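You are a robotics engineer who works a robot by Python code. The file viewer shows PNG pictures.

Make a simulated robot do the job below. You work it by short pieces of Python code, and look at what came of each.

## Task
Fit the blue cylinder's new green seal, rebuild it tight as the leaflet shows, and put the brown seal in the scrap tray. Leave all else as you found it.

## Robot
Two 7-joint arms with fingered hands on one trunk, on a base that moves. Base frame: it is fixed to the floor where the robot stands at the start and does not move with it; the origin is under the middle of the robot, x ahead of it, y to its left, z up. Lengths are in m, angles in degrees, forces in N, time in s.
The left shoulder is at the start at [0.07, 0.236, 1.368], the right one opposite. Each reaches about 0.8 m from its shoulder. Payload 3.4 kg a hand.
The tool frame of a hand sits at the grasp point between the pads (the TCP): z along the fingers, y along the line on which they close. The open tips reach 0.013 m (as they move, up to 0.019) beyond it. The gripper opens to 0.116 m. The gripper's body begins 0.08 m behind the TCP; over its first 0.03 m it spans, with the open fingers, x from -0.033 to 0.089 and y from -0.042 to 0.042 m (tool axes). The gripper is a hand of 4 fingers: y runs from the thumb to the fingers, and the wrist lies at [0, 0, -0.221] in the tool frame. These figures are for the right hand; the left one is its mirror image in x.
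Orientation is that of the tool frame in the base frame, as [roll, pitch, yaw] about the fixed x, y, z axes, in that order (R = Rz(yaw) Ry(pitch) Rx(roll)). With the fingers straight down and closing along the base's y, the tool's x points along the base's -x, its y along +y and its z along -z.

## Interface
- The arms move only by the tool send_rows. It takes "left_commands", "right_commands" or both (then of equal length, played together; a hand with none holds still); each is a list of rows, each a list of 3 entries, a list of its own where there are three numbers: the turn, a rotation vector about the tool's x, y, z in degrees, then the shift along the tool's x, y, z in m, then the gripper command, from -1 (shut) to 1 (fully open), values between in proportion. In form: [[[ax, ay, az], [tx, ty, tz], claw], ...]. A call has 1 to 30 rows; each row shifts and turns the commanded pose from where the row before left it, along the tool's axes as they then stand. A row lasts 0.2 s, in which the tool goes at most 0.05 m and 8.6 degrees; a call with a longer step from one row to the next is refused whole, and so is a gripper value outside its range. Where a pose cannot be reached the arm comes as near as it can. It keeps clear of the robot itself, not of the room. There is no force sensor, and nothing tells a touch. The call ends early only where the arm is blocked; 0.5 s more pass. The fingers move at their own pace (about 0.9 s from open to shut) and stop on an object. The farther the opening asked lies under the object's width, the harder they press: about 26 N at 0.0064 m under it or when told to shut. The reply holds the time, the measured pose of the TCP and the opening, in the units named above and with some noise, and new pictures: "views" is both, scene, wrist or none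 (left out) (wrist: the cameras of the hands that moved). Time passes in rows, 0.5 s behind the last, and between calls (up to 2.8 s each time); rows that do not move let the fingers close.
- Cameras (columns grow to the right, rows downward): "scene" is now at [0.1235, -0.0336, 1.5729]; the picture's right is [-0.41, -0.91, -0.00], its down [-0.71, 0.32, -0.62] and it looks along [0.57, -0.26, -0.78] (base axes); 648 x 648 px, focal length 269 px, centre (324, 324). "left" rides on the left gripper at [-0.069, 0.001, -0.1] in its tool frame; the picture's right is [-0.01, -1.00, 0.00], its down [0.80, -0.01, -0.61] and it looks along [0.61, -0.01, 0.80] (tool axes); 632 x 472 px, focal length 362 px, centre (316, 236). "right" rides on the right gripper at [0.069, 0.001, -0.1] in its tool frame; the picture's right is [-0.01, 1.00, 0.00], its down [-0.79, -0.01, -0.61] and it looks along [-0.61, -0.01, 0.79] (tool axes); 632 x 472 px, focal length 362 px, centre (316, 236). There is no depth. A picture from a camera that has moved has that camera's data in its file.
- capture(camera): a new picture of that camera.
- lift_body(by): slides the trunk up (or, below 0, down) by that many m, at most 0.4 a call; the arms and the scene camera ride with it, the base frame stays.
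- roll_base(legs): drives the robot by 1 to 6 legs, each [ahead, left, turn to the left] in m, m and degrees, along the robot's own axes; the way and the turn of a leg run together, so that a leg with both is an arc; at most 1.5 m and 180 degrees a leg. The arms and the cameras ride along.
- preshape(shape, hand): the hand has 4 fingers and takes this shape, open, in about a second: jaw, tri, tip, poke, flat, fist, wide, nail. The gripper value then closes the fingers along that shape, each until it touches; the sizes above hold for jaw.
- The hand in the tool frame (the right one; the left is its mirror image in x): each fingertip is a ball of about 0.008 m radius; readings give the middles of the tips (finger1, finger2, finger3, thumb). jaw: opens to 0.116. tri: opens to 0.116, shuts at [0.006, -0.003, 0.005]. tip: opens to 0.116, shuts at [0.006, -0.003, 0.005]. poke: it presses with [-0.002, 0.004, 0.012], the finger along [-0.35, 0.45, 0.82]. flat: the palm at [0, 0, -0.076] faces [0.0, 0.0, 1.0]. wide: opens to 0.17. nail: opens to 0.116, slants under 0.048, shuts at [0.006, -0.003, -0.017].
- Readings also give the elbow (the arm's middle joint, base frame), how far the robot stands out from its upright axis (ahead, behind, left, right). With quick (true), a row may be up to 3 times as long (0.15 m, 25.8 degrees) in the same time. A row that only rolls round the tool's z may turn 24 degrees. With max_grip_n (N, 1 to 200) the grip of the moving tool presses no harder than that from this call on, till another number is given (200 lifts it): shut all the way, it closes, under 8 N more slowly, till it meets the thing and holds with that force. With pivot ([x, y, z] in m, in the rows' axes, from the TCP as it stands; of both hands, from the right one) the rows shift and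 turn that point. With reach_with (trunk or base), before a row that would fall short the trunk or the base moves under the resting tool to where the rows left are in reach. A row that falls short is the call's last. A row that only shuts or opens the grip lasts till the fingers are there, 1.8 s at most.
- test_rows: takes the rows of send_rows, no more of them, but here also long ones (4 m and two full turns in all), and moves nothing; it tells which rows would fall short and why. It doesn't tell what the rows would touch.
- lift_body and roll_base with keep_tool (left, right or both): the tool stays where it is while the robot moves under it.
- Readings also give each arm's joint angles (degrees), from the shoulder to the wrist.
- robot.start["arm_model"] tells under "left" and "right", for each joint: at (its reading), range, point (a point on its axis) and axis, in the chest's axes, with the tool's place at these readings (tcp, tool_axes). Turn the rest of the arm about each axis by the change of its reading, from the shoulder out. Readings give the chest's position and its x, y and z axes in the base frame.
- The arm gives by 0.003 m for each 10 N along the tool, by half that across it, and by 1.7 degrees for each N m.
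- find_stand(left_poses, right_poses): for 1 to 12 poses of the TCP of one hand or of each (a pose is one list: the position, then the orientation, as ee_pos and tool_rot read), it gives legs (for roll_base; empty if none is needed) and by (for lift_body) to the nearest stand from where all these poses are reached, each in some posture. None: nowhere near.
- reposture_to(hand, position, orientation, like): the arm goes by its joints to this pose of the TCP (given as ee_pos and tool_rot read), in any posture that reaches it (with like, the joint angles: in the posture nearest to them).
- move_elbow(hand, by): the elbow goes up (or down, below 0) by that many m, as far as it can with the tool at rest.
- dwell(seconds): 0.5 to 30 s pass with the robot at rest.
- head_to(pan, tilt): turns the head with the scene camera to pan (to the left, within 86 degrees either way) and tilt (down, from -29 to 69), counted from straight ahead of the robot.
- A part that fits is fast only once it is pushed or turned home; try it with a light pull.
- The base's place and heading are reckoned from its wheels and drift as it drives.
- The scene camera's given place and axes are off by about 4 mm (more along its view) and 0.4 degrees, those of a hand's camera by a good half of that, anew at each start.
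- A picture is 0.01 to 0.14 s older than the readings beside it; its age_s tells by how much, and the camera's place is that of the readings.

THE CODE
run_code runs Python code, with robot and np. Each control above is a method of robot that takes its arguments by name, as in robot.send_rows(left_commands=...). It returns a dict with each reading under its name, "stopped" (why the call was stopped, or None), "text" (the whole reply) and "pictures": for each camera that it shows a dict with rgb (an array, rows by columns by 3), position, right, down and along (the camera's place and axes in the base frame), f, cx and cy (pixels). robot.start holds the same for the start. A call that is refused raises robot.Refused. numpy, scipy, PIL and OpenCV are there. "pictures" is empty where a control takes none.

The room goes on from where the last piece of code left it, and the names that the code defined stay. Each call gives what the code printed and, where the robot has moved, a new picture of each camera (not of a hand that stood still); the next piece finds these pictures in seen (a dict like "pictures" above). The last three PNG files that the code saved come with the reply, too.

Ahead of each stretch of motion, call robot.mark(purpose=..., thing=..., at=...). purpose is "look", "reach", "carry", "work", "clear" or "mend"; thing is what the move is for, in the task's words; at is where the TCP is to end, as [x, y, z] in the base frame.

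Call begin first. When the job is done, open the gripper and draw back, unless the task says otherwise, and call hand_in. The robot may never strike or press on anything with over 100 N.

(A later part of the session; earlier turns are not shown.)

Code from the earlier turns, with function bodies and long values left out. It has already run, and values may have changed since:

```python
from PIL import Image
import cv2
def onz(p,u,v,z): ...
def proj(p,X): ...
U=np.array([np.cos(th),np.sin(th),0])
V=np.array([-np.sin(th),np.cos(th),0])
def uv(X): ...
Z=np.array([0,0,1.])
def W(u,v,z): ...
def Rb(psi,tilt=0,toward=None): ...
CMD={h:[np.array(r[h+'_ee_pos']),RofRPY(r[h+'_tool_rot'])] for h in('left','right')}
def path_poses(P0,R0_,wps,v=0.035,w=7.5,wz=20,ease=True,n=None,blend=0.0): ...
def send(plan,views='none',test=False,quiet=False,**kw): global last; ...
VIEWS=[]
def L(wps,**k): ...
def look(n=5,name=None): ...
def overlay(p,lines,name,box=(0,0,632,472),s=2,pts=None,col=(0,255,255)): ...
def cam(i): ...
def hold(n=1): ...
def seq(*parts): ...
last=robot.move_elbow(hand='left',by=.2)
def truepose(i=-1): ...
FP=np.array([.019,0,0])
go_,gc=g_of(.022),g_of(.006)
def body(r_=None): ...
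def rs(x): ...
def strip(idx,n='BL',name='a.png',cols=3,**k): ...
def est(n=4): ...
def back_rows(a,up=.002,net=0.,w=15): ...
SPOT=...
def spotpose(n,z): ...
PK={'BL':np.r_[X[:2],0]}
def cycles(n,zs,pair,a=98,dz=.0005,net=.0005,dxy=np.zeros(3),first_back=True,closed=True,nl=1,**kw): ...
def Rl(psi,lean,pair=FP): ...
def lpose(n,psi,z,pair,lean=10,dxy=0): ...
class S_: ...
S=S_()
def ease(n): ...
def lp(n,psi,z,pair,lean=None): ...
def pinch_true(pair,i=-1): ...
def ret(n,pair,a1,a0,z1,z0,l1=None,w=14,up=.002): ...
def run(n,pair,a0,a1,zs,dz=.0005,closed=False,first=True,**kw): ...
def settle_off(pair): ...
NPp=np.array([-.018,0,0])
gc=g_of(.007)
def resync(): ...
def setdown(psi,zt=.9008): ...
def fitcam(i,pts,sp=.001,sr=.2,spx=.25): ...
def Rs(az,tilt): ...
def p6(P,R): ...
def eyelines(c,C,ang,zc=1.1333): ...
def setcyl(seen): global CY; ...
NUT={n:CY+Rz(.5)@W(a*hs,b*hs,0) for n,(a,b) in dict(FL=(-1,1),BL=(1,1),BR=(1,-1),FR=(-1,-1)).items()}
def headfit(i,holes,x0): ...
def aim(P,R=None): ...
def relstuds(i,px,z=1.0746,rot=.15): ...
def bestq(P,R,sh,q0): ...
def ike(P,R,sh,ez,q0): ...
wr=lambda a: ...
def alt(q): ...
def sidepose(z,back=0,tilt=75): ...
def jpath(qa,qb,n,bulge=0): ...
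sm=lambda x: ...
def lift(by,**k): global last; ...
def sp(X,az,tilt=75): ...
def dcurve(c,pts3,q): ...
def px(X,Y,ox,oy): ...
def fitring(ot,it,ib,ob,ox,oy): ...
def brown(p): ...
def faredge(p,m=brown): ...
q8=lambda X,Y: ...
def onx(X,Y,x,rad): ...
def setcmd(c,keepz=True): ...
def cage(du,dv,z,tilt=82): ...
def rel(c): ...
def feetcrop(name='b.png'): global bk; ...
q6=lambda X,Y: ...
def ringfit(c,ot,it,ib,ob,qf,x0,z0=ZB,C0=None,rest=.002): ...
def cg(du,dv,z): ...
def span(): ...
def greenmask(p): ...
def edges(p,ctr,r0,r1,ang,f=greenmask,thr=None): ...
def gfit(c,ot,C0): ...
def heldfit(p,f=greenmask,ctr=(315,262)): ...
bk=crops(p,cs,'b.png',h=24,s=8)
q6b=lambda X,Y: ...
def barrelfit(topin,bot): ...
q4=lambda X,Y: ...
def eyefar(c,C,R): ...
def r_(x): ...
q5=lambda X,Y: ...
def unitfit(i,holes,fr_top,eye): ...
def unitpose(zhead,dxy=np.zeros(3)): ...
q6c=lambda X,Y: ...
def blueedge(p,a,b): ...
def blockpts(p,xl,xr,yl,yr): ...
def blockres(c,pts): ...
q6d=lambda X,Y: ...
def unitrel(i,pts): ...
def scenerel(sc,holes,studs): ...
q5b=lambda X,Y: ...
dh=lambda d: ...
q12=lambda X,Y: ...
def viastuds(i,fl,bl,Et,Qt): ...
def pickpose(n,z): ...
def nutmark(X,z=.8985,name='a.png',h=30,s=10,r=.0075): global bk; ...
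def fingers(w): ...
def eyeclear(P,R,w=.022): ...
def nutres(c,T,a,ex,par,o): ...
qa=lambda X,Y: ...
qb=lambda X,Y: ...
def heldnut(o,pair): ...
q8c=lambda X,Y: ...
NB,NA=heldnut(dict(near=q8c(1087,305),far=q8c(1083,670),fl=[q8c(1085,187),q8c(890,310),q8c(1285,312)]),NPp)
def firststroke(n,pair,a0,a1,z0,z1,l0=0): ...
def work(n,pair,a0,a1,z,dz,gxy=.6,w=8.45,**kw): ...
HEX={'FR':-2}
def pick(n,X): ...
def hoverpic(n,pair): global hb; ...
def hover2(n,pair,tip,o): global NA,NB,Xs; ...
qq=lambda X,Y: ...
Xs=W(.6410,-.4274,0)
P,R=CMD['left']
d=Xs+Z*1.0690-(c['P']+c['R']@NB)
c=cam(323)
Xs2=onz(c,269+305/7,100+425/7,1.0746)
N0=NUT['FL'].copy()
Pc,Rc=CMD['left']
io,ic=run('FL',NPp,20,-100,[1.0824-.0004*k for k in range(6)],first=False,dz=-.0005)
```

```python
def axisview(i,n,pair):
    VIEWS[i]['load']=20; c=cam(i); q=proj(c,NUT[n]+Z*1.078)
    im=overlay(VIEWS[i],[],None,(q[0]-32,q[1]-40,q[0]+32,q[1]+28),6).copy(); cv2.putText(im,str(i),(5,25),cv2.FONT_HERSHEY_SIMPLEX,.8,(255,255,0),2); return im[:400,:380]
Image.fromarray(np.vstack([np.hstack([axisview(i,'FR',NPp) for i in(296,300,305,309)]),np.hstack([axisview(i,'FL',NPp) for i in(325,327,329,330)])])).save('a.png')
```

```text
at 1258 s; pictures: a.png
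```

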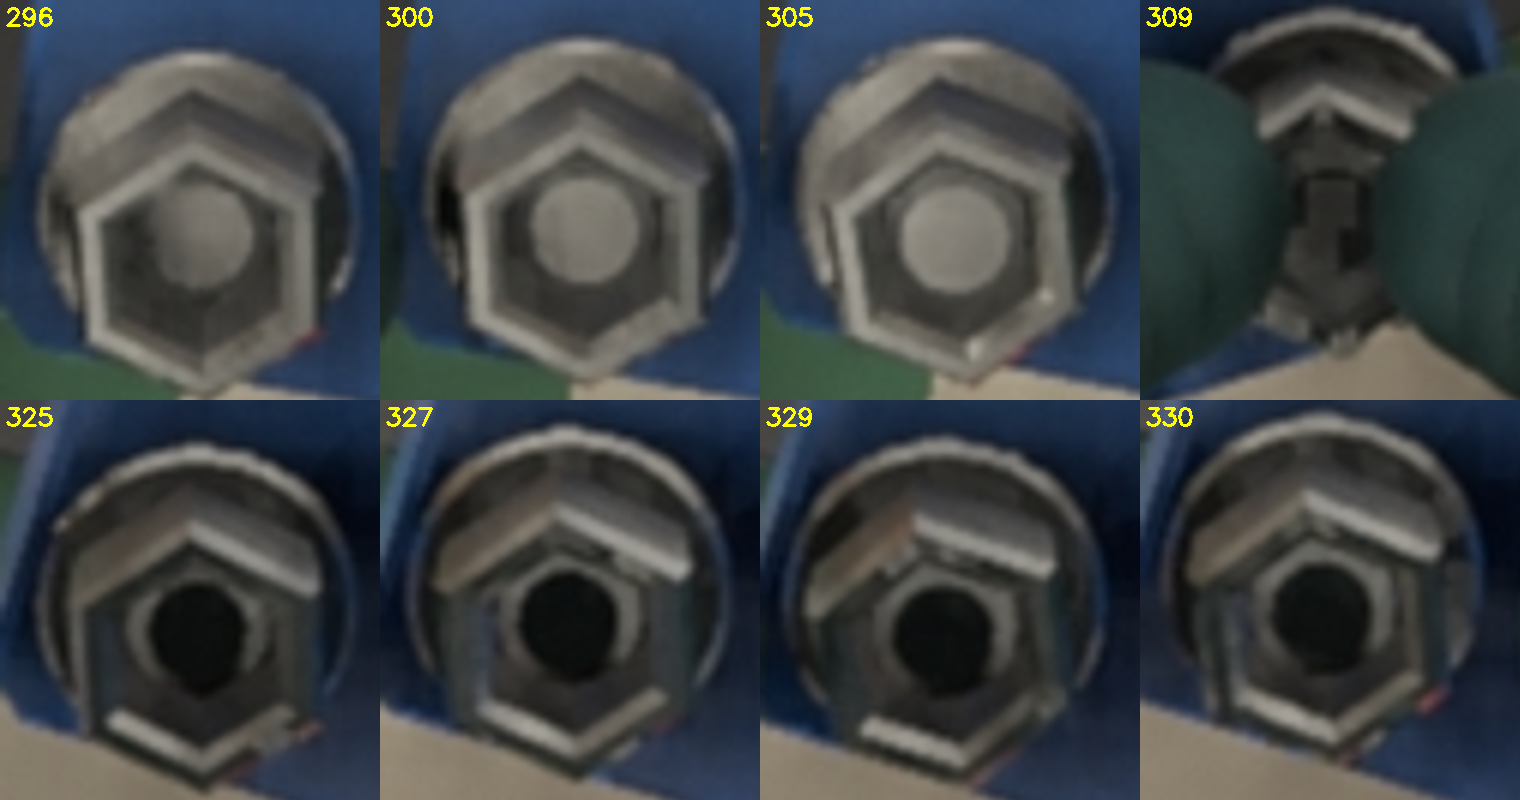

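```python
io,ic=run('FL',NPp,20,-100,[max(1.0784,1.0797-.0003*k) for k in range(7)],first=False,dz=-.0004); strip(io+ic,'FL',h=32,z=1.078,cols=4,s=6); print([uv(pinch_true(NPp,i)).round(4).tolist() for i in io+ic])
```

```text
view 332
  t 1266.2 off [-1.8  1.7  0.8] end [   0.8    0.2 1079. ] gap 5.8 mid 0.1 tilt [ 2.5 -0.1]
view 333
  t 1274.1 off [-2.   2.8  1.4] end [  -0.1    0.5 1079.1] gap 5.6 mid 0.8 tilt [3.1 0. ]
view 334
  t 1282.3 off [-1.6  2.8  1.3] end [   0.9    0.2 1078.5] gap 8.8 mid -0.4 tilt [2.9 0.1]
view 335
  t 1289.7 off [-0.9  3.6  1.4] end [   1.    -0.2 1078.4] gap 7.6 mid 0.1 tilt [2.6 0. ]
view 336
  t 1297.4 off [-0.5  3.4  2.1] end [   1.    -3.7 1078.9] gap 10.0 mid 0.1 tilt [ 2.1 -1. ]
view 337
  t 1305.9 off [-0.8  3.7  1.3] end [   0.3    0.4 1076.9] gap 8.8 mid -0.5 tilt [2.4 0.3]
view 338
  t 1313.4 off [0.2 4.4 2.1] end [   0.1   -3.  1077.8] gap 7.2 mid -0.4 tilt [ 1.7 -1.9]
view 339
[[0.6414, -0.4286, 1.0808], [0.6418, -0.4289, 1.0793], [0.6408, -0.4269, 1.08], [0.6402, -0.4284, 1.0795], [0.6409, -0.4265, 1.0782], [0.6419, -0.4275, 1.0804], [0.6398, -0.4282, 1.078], [0.6414, -0.4301, 1.0772]]
at 1314 s; pictures: scene, left, a.png
```

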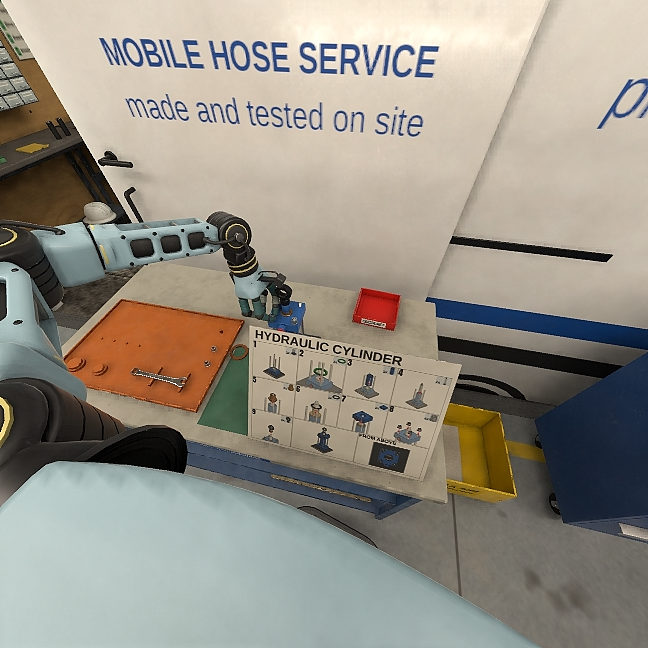

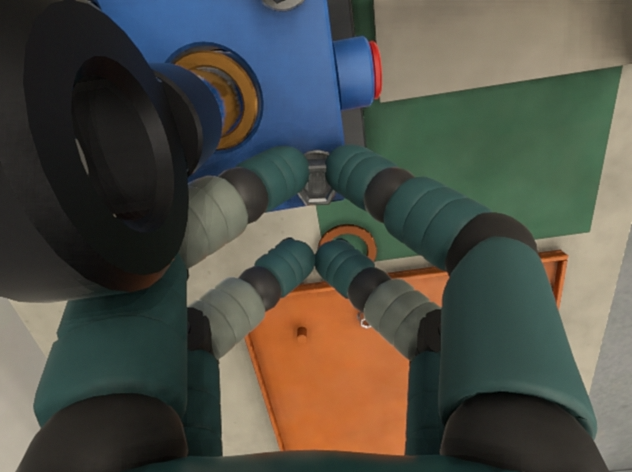

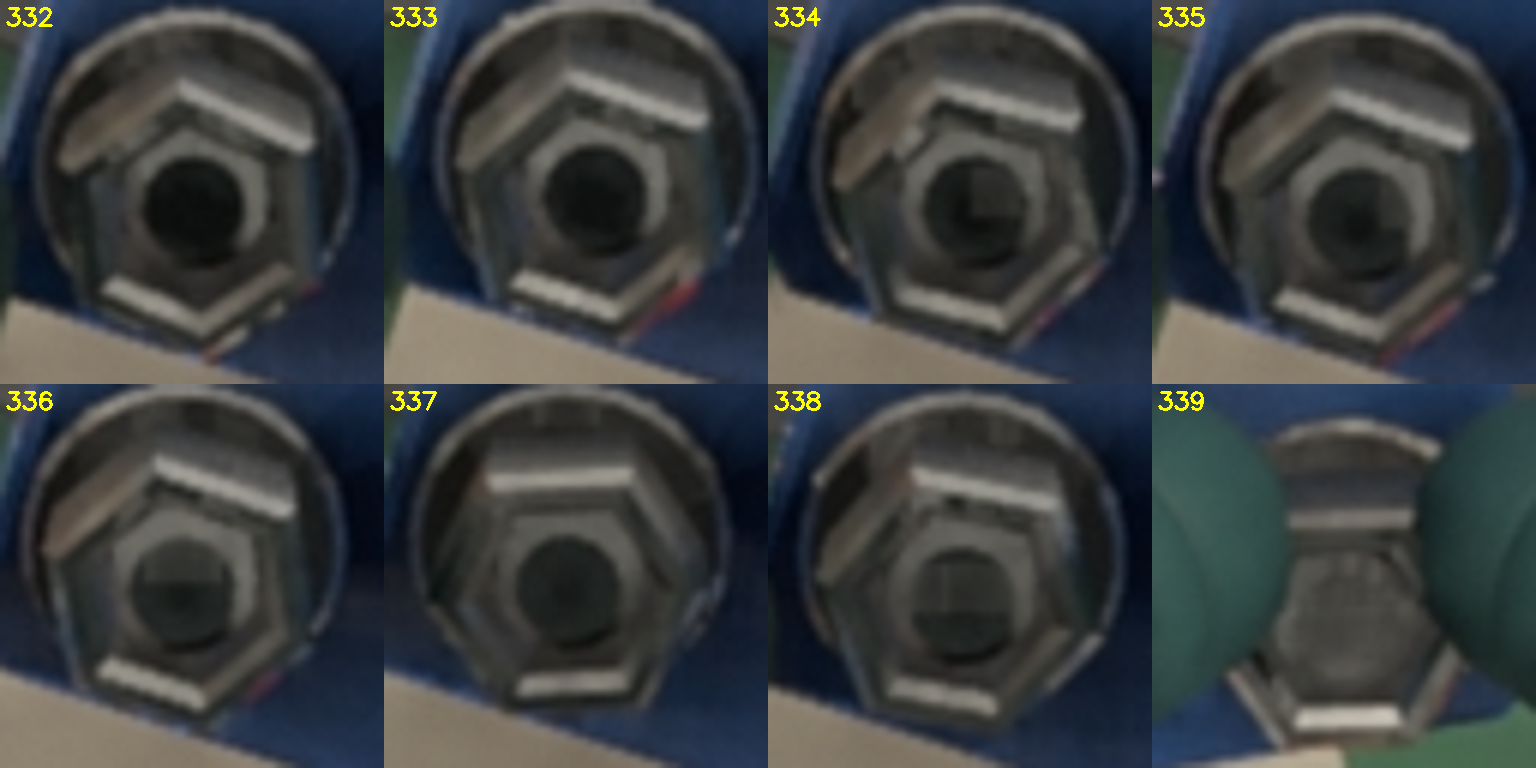

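```python
ret('FL',NPp,-100,-10,S.z,1.0790); look(3); resync(); print(uv(pinch_true(NPp))); i0=len(VIEWS)-1
io,ic=run('FL',NPp,-10,-100,[1.0782],dz=-.0003); strip([i0]+ic,'FL',h=32,z=1.077,cols=2,s=9); print(last['left_fingertips'])
```

```text
view 340
resync [ 1.4 -4.6 -3.4] [-0.09  0.34  0.44]
[ 0.643  -0.427   1.0776]
  t 1322.4 off [0. 0. 0.] end [   0.5   -1.3 1078.6] gap 4.1 mid -0.3 tilt [ 2.4 -1. ]
view 341
[[-0.0191, 0.0098, 0.0043], [0.0199, 0.0092, 0.0033], [0.0184, -0.0098, 0.0041], [-0.0194, -0.0103, 0.0047]]
at 1323 s; pictures: scene, a.png
```

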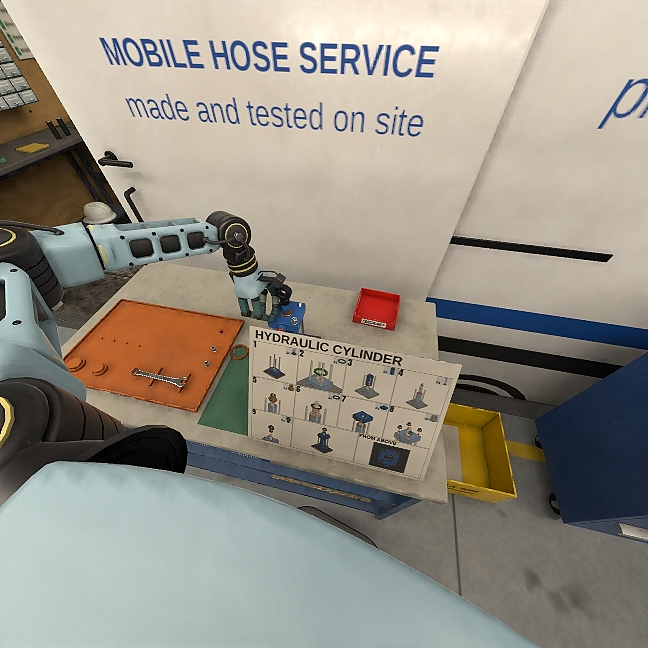

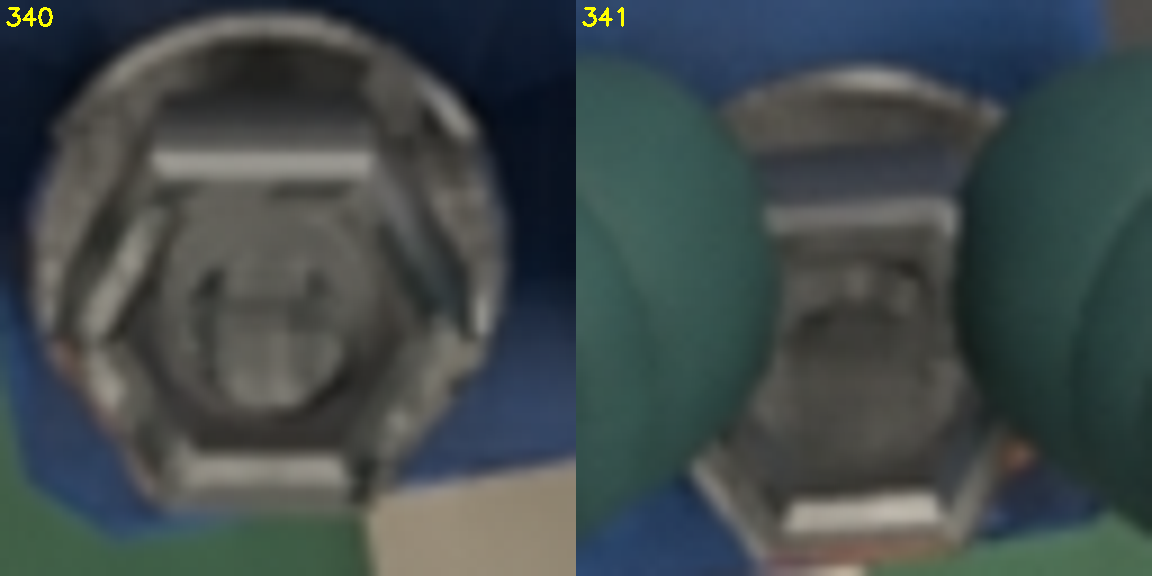

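```python
def av(i,n,s=8,h=24):
    VIEWS[i]['load']=20; c=cam(i); q=proj(c,NUT[n]+Z*1.0755)
    im=overlay(VIEWS[i],[],None,(int(q[0])-h-6,int(q[1])-h-12,int(q[0])+h+6,int(q[1])+h+6),s).copy(); cv2.putText(im,str(i),(5,25),cv2.FONT_HERSHEY_SIMPLEX,.8,(255,255,0),2); return im
Image.fromarray(np.vstack([np.hstack([av(i,'FR') for i in(312,313,315)]),np.hstack([av(i,'FL') for i in(337,338,340)])])).save('a.png')
```

```text
at 1323 s; pictures: a.png
```

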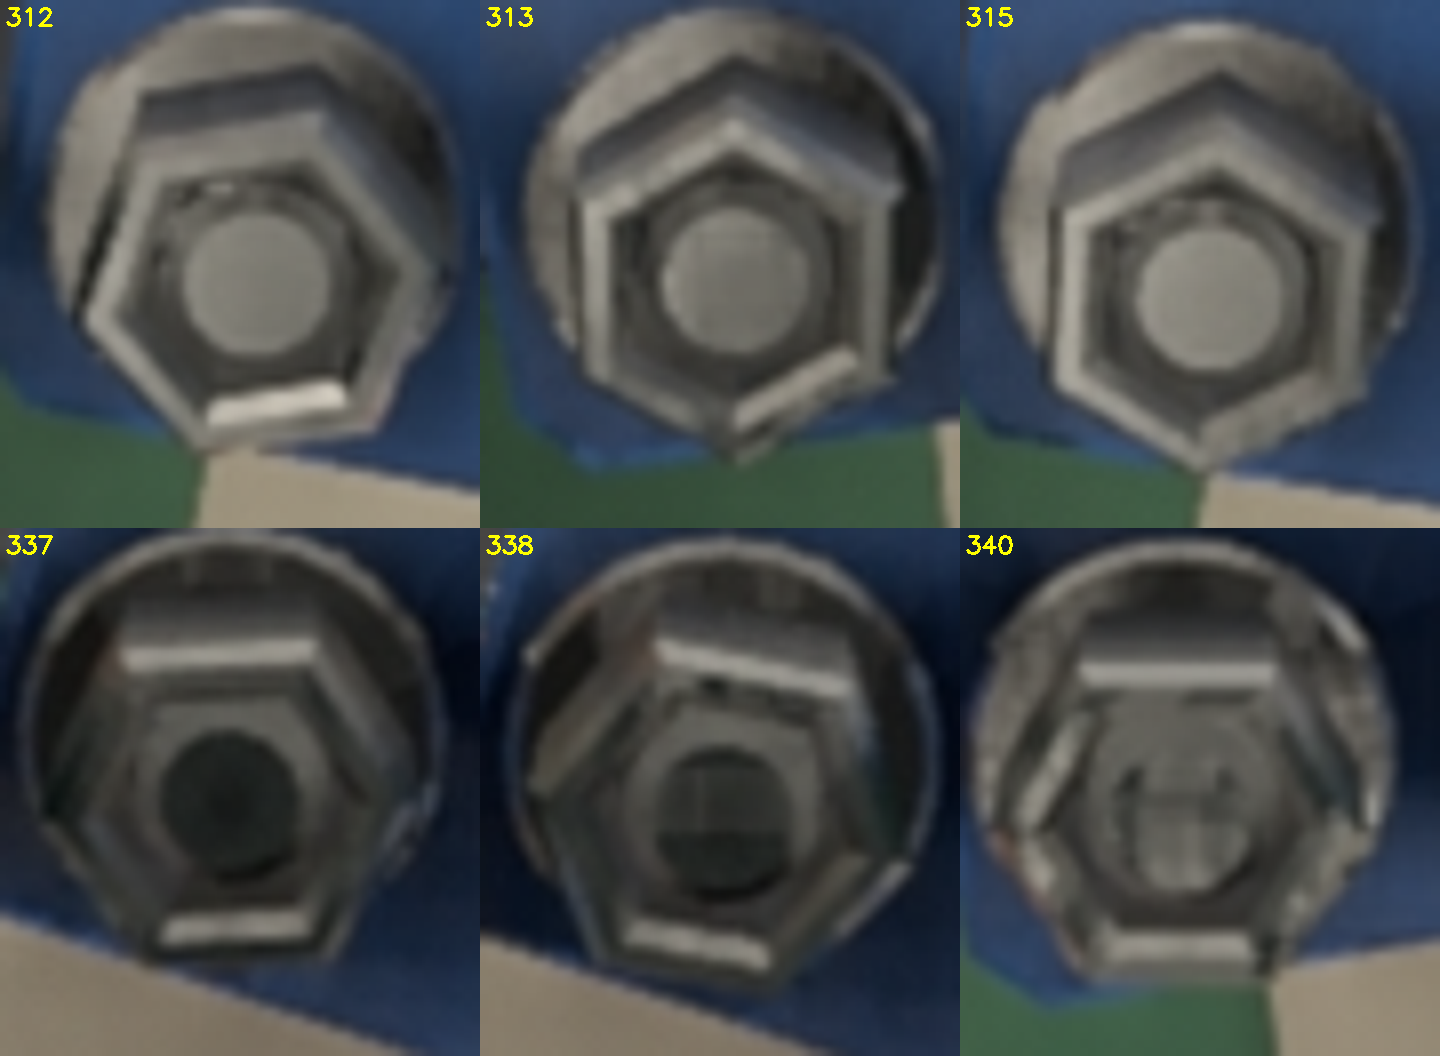

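```python
ret('FL',NPp,-100,-7,S.z,1.0790,up=.004); look(3); print(uv(pinch_true(NPp))); Image.fromarray(av(len(VIEWS)-1,'FL',10)).save('a.png')
```

```text
view 342
[ 0.6426 -0.4272  1.0782]
at 1327 s; pictures: scene, left, a.png
```

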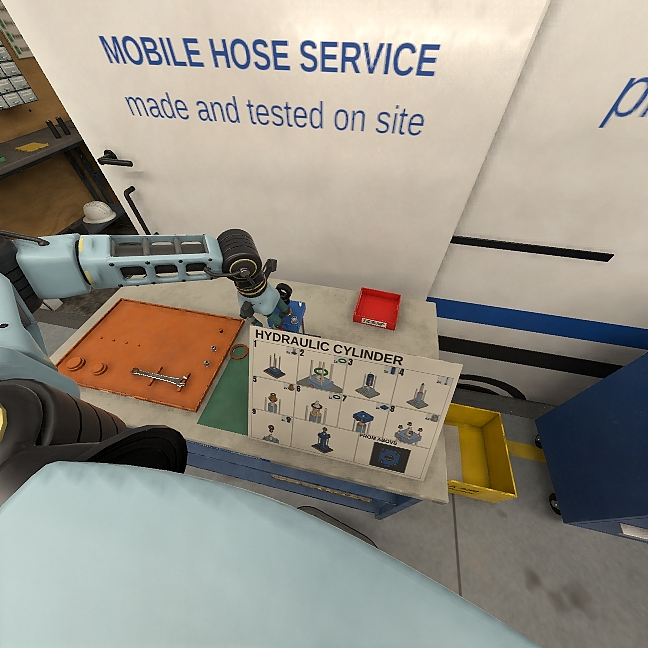

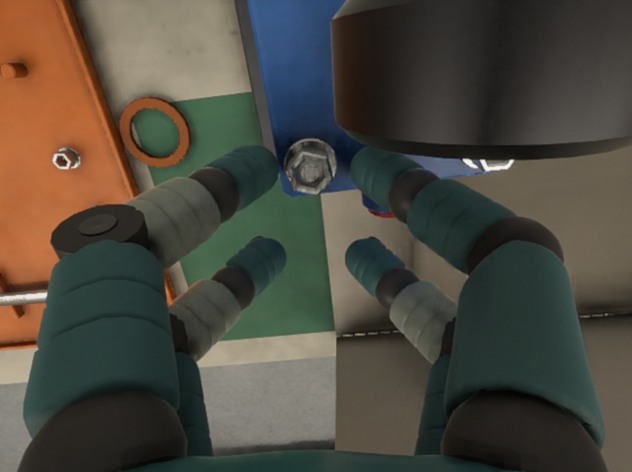

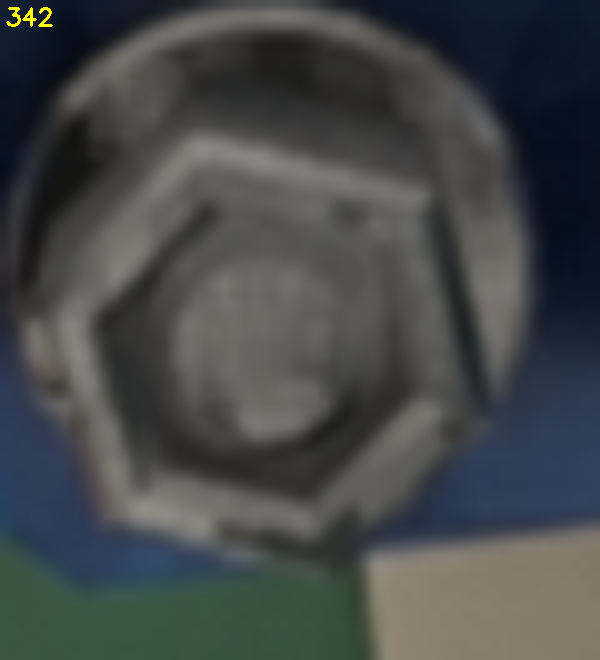

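```python
L([lp('FL',10,1.0782,NPp)],n=3,quiet=True); look(2); i0=len(VIEWS)-1; print(uv(pinch_true(NPp)))
io,ic=run('FL',NPp,10,-100,[1.0778],dz=-.0003); strip([i0]+ic,'FL',h=32,z=1.077,cols=2,s=9); print(last['left_fingertips'],uv(pinch_true(NPp)))
```

```text
view 343
[ 0.643  -0.4293  1.0786]
  t 1335.2 off [-0.9  1.4 -0.2] end [   1.2    3.4 1077.4] gap 7.3 mid 1.0 tilt [2.4 1.6]
view 344
[[-0.0189, 0.0126, 0.005], [0.0188, 0.0092, 0.0042], [0.0184, -0.0084, 0.0046], [-0.0184, -0.0107, 0.0033]] [ 0.6426 -0.4244  1.0779]
at 1336 s; pictures: scene, left, a.png
```

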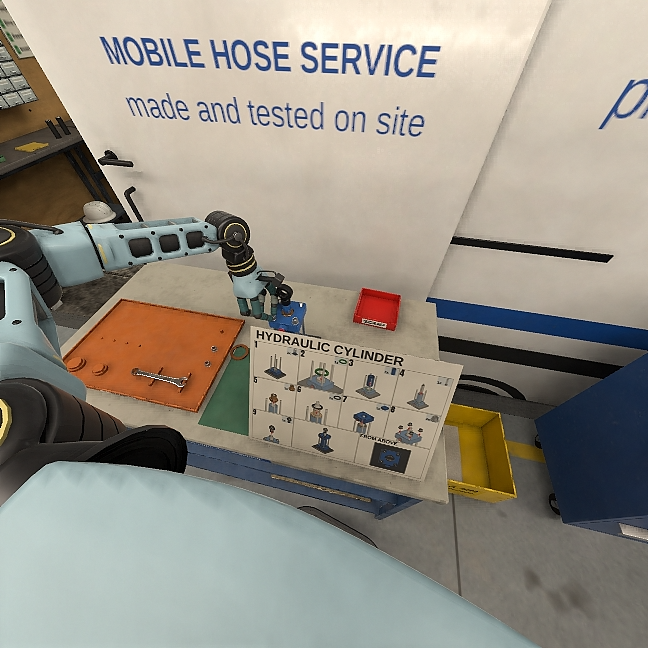

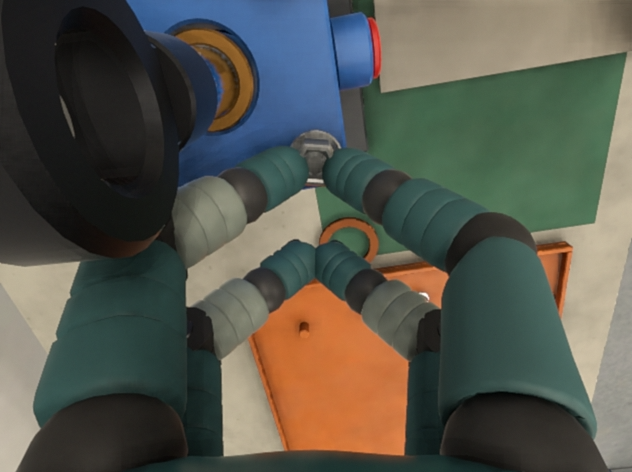

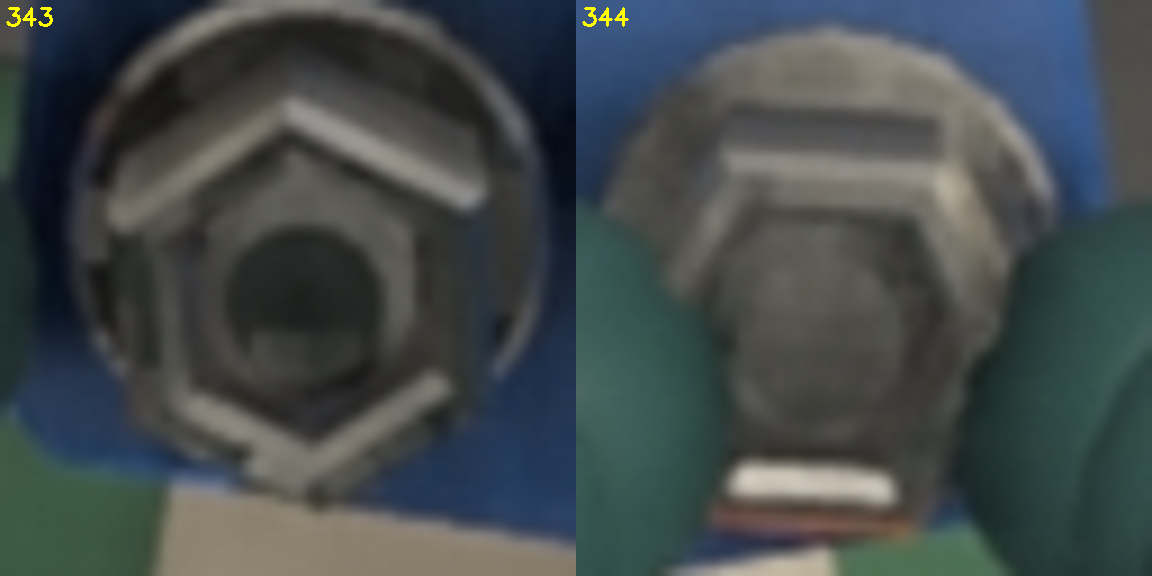

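```python
HEX['FL']=49
P,R=CMD['left']; T1=pickpose('BR',.914); a=lp('FL',-100,1.090,NPp); b=lp('FL',-85,1.106,NPp); b=(b[0]+V*.016-U*.004,b[1])
print(SPOT['BR'],uv(T1[0]),uv(P))
way=path_poses(P,R,[a,b,(W(.630,-.345,1.11),Rl(-50,5,NPp)),(W(.636,-.26,1.05),Rb(-10)),(T1[0]+Z*.05,T1[1]),T1],v=.04,w=8.3,blend=.6); print([eyeclear(*q) for q in way],len(way))
t=send(seq((hold(1),go_),(way,go_)),test=True)
```

```text
(array([ 0.5595, -0.3484,  0.    ]), 20, array([0.019, 0.   , 0.   ])) [ 0.6407 -0.2118  0.914 ] [ 0.6437 -0.4073  1.0737]
[2.3, 12.0, 25.4, 39.2, 50.2, 55.0, 61.6, 67.8, 76.2, 87.2, 101.9, 119.6, 139.1, 156.5, 169.5, 177.7, 179.9, 179.9] 18
every row is in reach
left fingertips at the last pose, as now bent (base frame): [[0.596, -0.334, 0.909], [0.559, -0.344, 0.91], [0.56, -0.356, 0.91], [0.598, -0.353, 0.909]]
at 1339 s; pictures: scene
```

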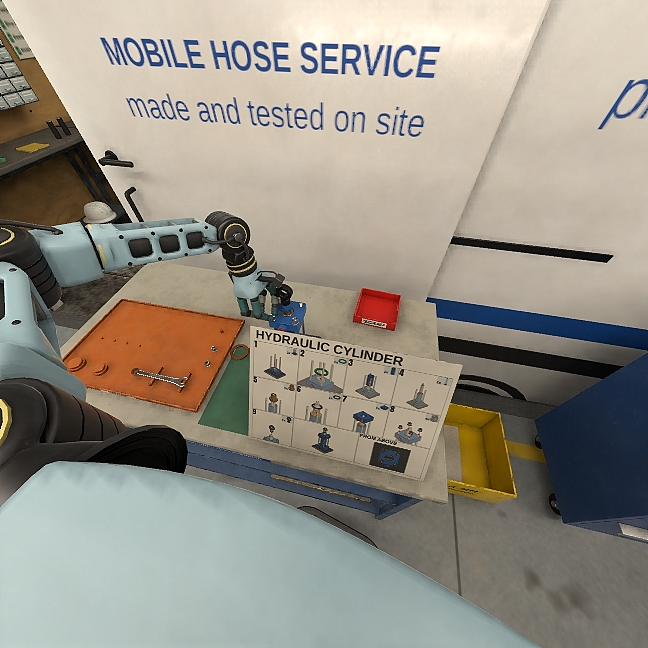

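```python
a=(a[0]+V*.006,a[1])
way=path_poses(P,R,[a,b,(W(.630,-.345,1.11),Rl(-50,5,NPp)),(W(.636,-.26,1.05),Rb(-10)),(T1[0]+Z*.05,T1[1]),T1],v=.04,w=8.3,blend=.5); print([eyeclear(*q) for q in way[:4]])
robot.mark(purpose='reach',thing='flange nut',at=[float(x) for x in pickpose('BR',.9008)[0]])
send(seq((hold(1),go_),(way,go_))); S.off=np.zeros(3); p=look(3); nutmark(PK['BR'])
```

```text
[5.8, 14.5, 25.2, 38.8]
left uvz [ 0.6416 -0.2121  0.9133] err mm [ 0.8 -0.2 -0.7] rot err [ 0.    0.   -0.07] w 0.0227 q [72.3, 68.4, -114.5, 63.9, -76.1, 50.4, -65.6] chest z 1.3733 
view 345
at 1344 s; pictures: scene, left, a.png
```

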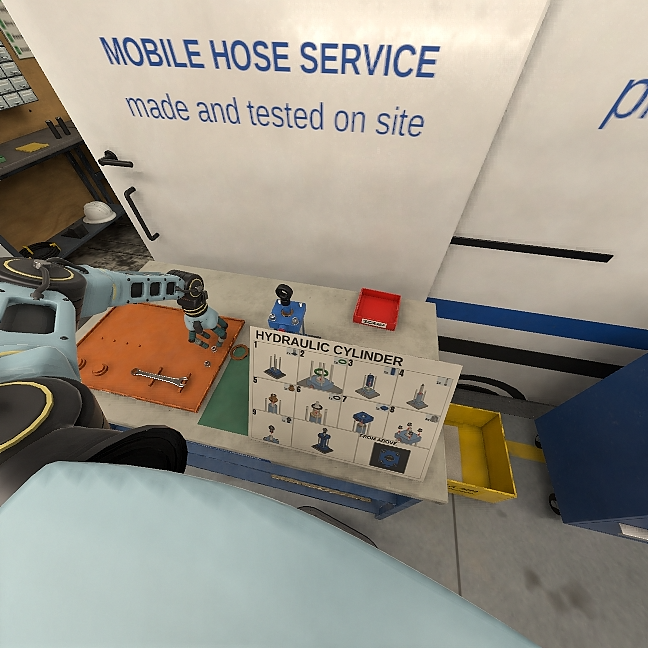

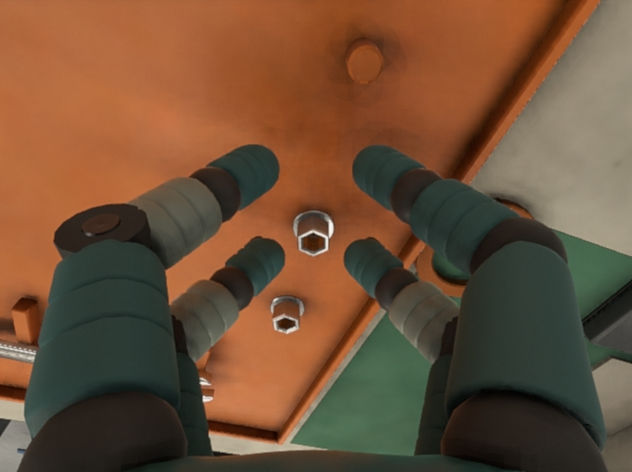

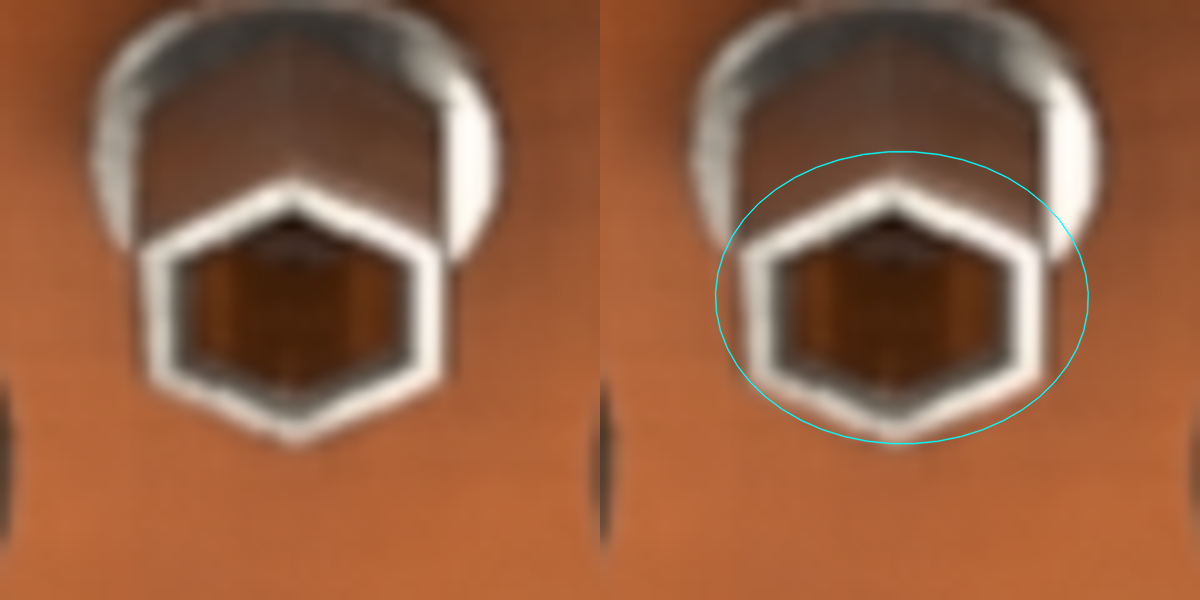

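```python
if pick('BR',bk(294,313)):
    P,R=CMD['left']; T1=lpose('BR',1,1.112,FP,0); print(uv(T1[0]))
    robot.mark(purpose='carry',thing='flange nut',at=[float(x) for x in lpose('BR',1,1.084,FP,0)[0]])
    way=path_poses(P,R,[(P+Z*.05,R),(W(.69,-.29,1.08),Rb(12)),(W(.735,-.385,1.115),Rb(6)),(W(.74,-.46,1.115),Rb(2)),T1],v=.04,blend=.7)
    ec=[eyeclear(*q,.012) for q in way]; print(ec)
    if min(ec)>4: send(seq((way,gc))); p=look(3,'b.png'); hoverpic('BR',FP); print(last['left_fingertips'])
```

```text
left uvz [ 0.6407 -0.2144  0.9215] err mm [ 1.6 -2.3 -1.1] rot err [ 0.    0.   -0.07] w 0.0101 q [73.6, 70.2, -114.1, 66.7, -78.2, 51.6, -64.0] chest z 1.3733 
view 346
[[-0.0192, 0.0049, 0.0008], [0.019, 0.0126, 0.0044], [0.0189, -0.0122, 0.0043], [-0.0192, -0.007, 0.0028]]
[ 0.7206 -0.4827  1.112 ]
[182.4, 177.7, 156.6, 133.9, 108.3, 79.8, 51.0, 33.2, 30.0, 27.9, 19.9, 10.2]
left uvz [ 0.7209 -0.4845  1.1109] err mm [ 0.3 -1.8 -1.1] rot err [ 0.25 -0.26 -0.17] w 0.0101 q [94.6, 47.0, -102.8, 77.5, -85.3, 81.5, -46.8] chest z 1.3668 
view 347
[[-0.0192, 0.0049, 0.0008], [0.019, 0.0126, 0.0044], [0.0189, -0.0122, 0.0043], [-0.0192, -0.007, 0.0028]]
at 1350 s; pictures: scene, left, b.png, a.png
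```

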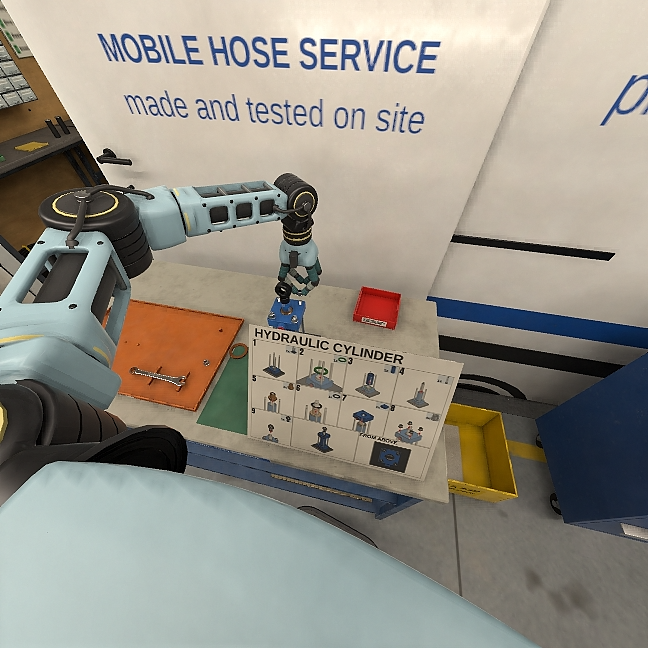

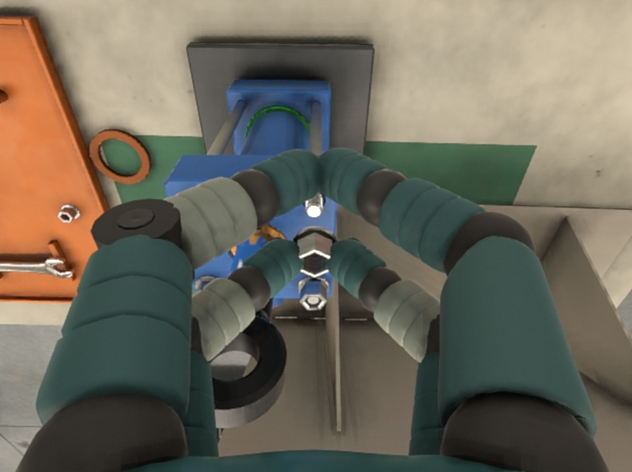

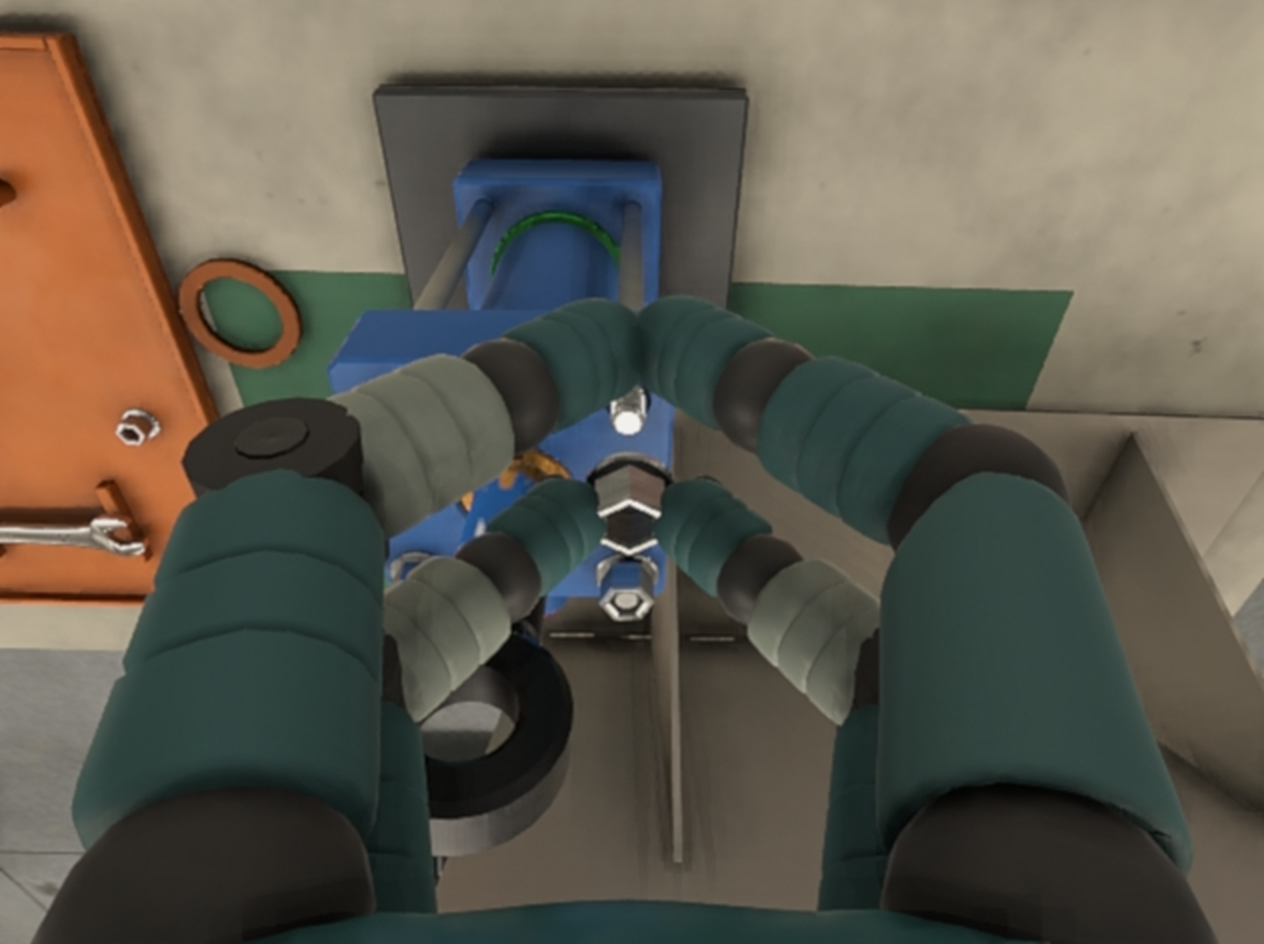

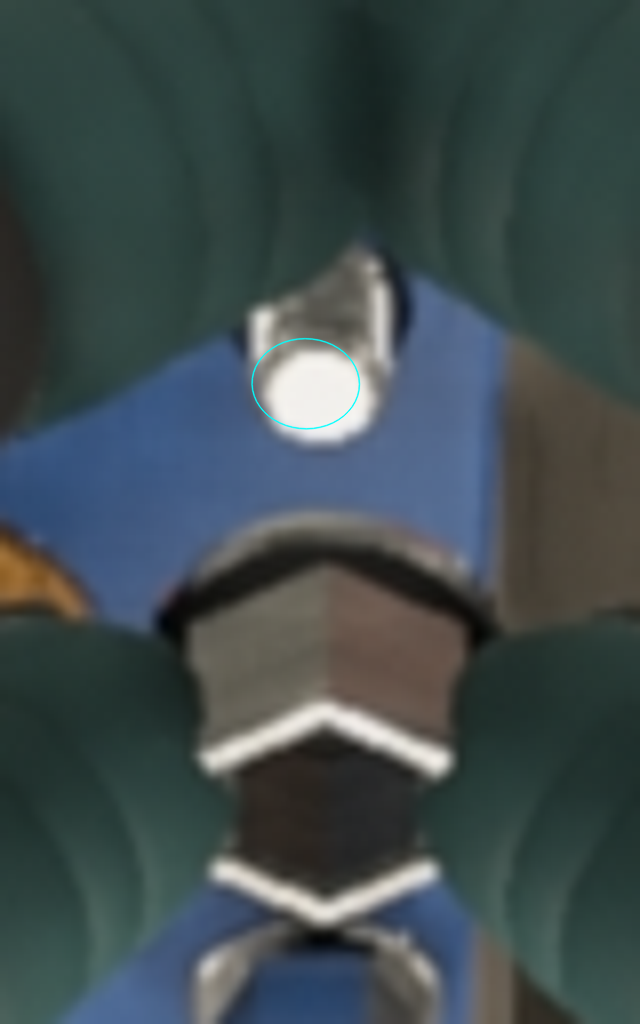

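```python
hover2('BR',FP,(318,395),dict(near=(325,701),far=(325,927),low=(326,566),fl=[(325,512),(160,615),(492,622)]))
```

```text
[ 0.7009 -0.4837  0.    ] [ 0.7016 -0.483   0.    ]
nut top [20.6 -0.2  2.9] tilt [-1.3  0.2] bottom [20.3 -0.1 15.4] [ 0.  -0.6 -0.  -0.2 -0.1  1.5 -0.  -0.8 -0.9  0.3  0.1]
[  1.0447   0.6429 -17.6179]
left uvz [ 0.7238 -0.485   1.0933] err mm [ 2.2 -2.9 -1.1] rot err [ 0.18 -0.14 -0.17] w 0.0101 q [92.6, 46.0, -103.1, 75.7, -85.7, 79.6, -47.6] chest z 1.3668 
view 348
1351.1 err [ 2.2 -2.9 -1.1] chest [ 0.1174 -0.6519  1.3668] [-0.0331, -0.6636, -24.9] tilt [ 2.9 -1.1]
at 1351 s; pictures: scene, left, a.png
```

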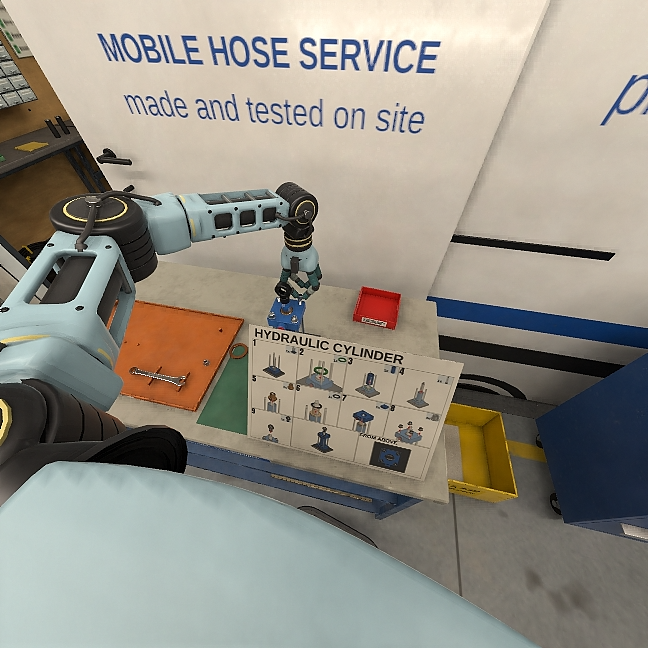

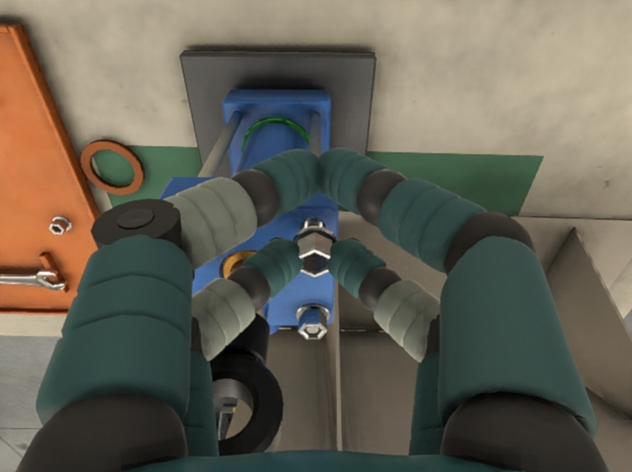

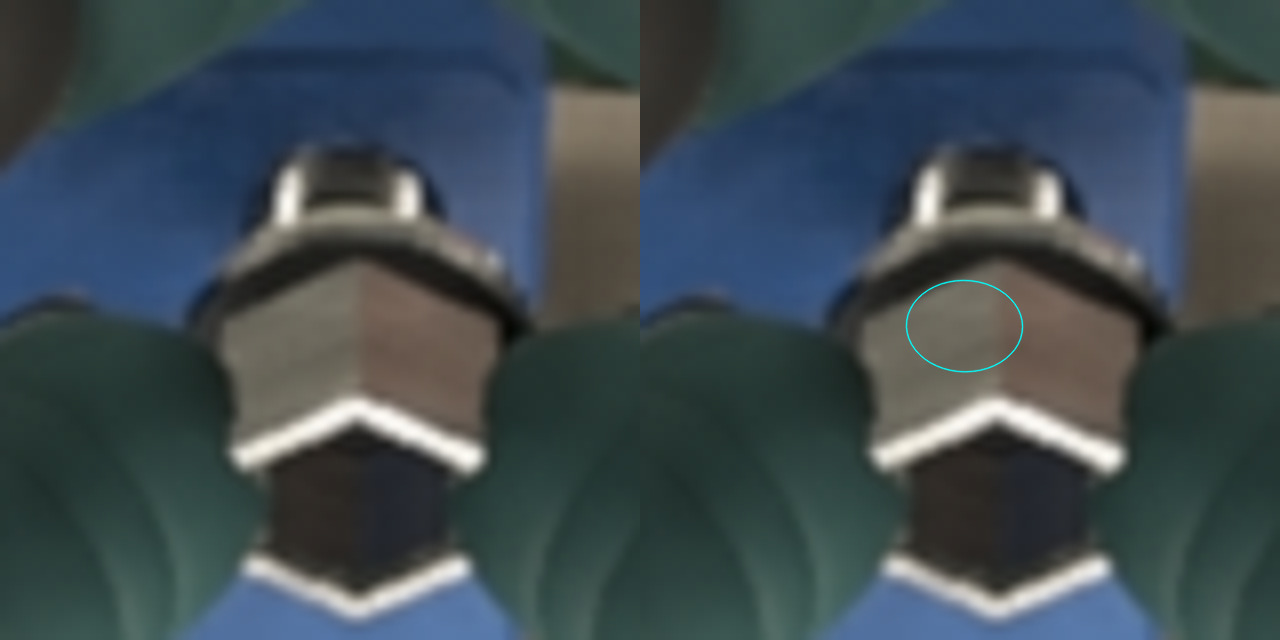

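```python
c=cam(348); c0=cam(347)
print('hole edge',uv(bk(346,143,1.063)).round(4),'L',uv(bk(246,225,1.063)).round(4),'R',uv(bk(447,222,1.063)).round(4),'nut bottom',uv(c['P']+c['R']@NB).round(4))
ims=[]
for i,cc in((347,c0),(348,c)):
    q=proj(cc,NUT['FR']+Z*1.0755); print(int(q[0])-25,int(q[1])-30); ims.append(overlay(VIEWS[i],[],None,(int(q[0])-25,int(q[1])-30,int(q[0])+25,int(q[1])+20),12))
Image.fromarray(np.hstack(ims)).save('a.png')
```

```text
hole edge [ 0.7045 -0.4846  0.    ] L [ 0.6988 -0.4792  0.    ] R [ 0.6993 -0.4903  0.    ] nut bottom [ 0.7026 -0.4854  1.0778]
288 272
285 302
at 1351 s; pictures: a.png
```

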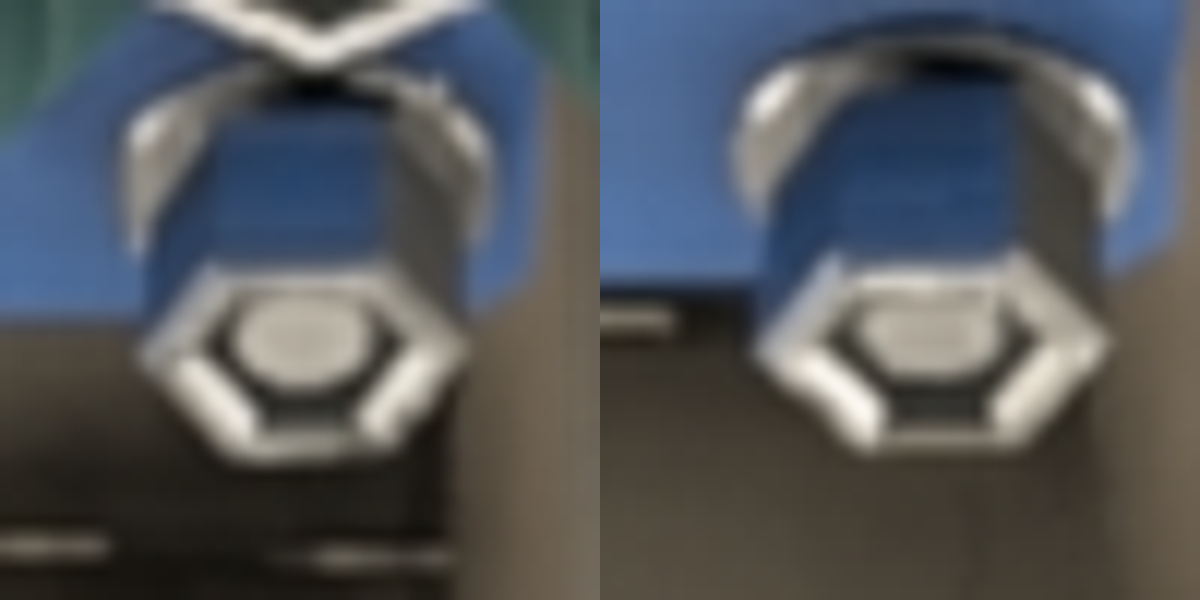

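```python
f0=onz(c0,288+304/12,272+358/12,1.0757); f1=onz(c,285+333/12,302+352/12,1.0757); print(uv(f0).round(4),uv(f1).round(4))
Xa=(Xs+f1-f0)*[1,1,0]; Xb=W(.6992,-.48475,0); print(uv(Xa))
```

```text
[ 0.643  -0.4846  1.0757] [ 0.6435 -0.4856  1.0757]
[ 0.7013 -0.4847  0.    ]
at 1351 s; pictures: none, as the robot has not moved
```

```python
Xs=W(.7005,-.4847,0); P,R=CMD['left']; d=Xs+Z*1.0692-(c['P']+c['R']@NB); print(uv(d)*1000)
send(seq(([(P+d*[1,1,0],R),(P+d*[1,1,.3],R),(P+d*[1,1,.65],R),(P+d,R)],gc)),quiet=True); body(); look(3); print(uv(truepose()[0]+truepose()[1]@NB),last['left_fingertips'])
Image.fromarray(np.hstack([overlay(VIEWS[k],[],None,(269,195,359,295),7) for k in(348,len(VIEWS)-1)])).save('a.png')
```

```text
[-2.113   0.6987 -8.648 ]
1352.4 err [ 1.5 -2.6 -1.3] chest [ 0.1173 -0.6521  1.3668] [-0.0331, -0.6636, -24.9] tilt [ 2.8 -1.2]
view 349
[ 0.7007 -0.4845  1.0694] [[-0.0192, 0.0049, 0.0008], [0.019, 0.0126, 0.0044], [0.0189, -0.0122, 0.0043], [-0.0192, -0.007, 0.0028]]
at 1353 s; pictures: scene, left, a.png
```

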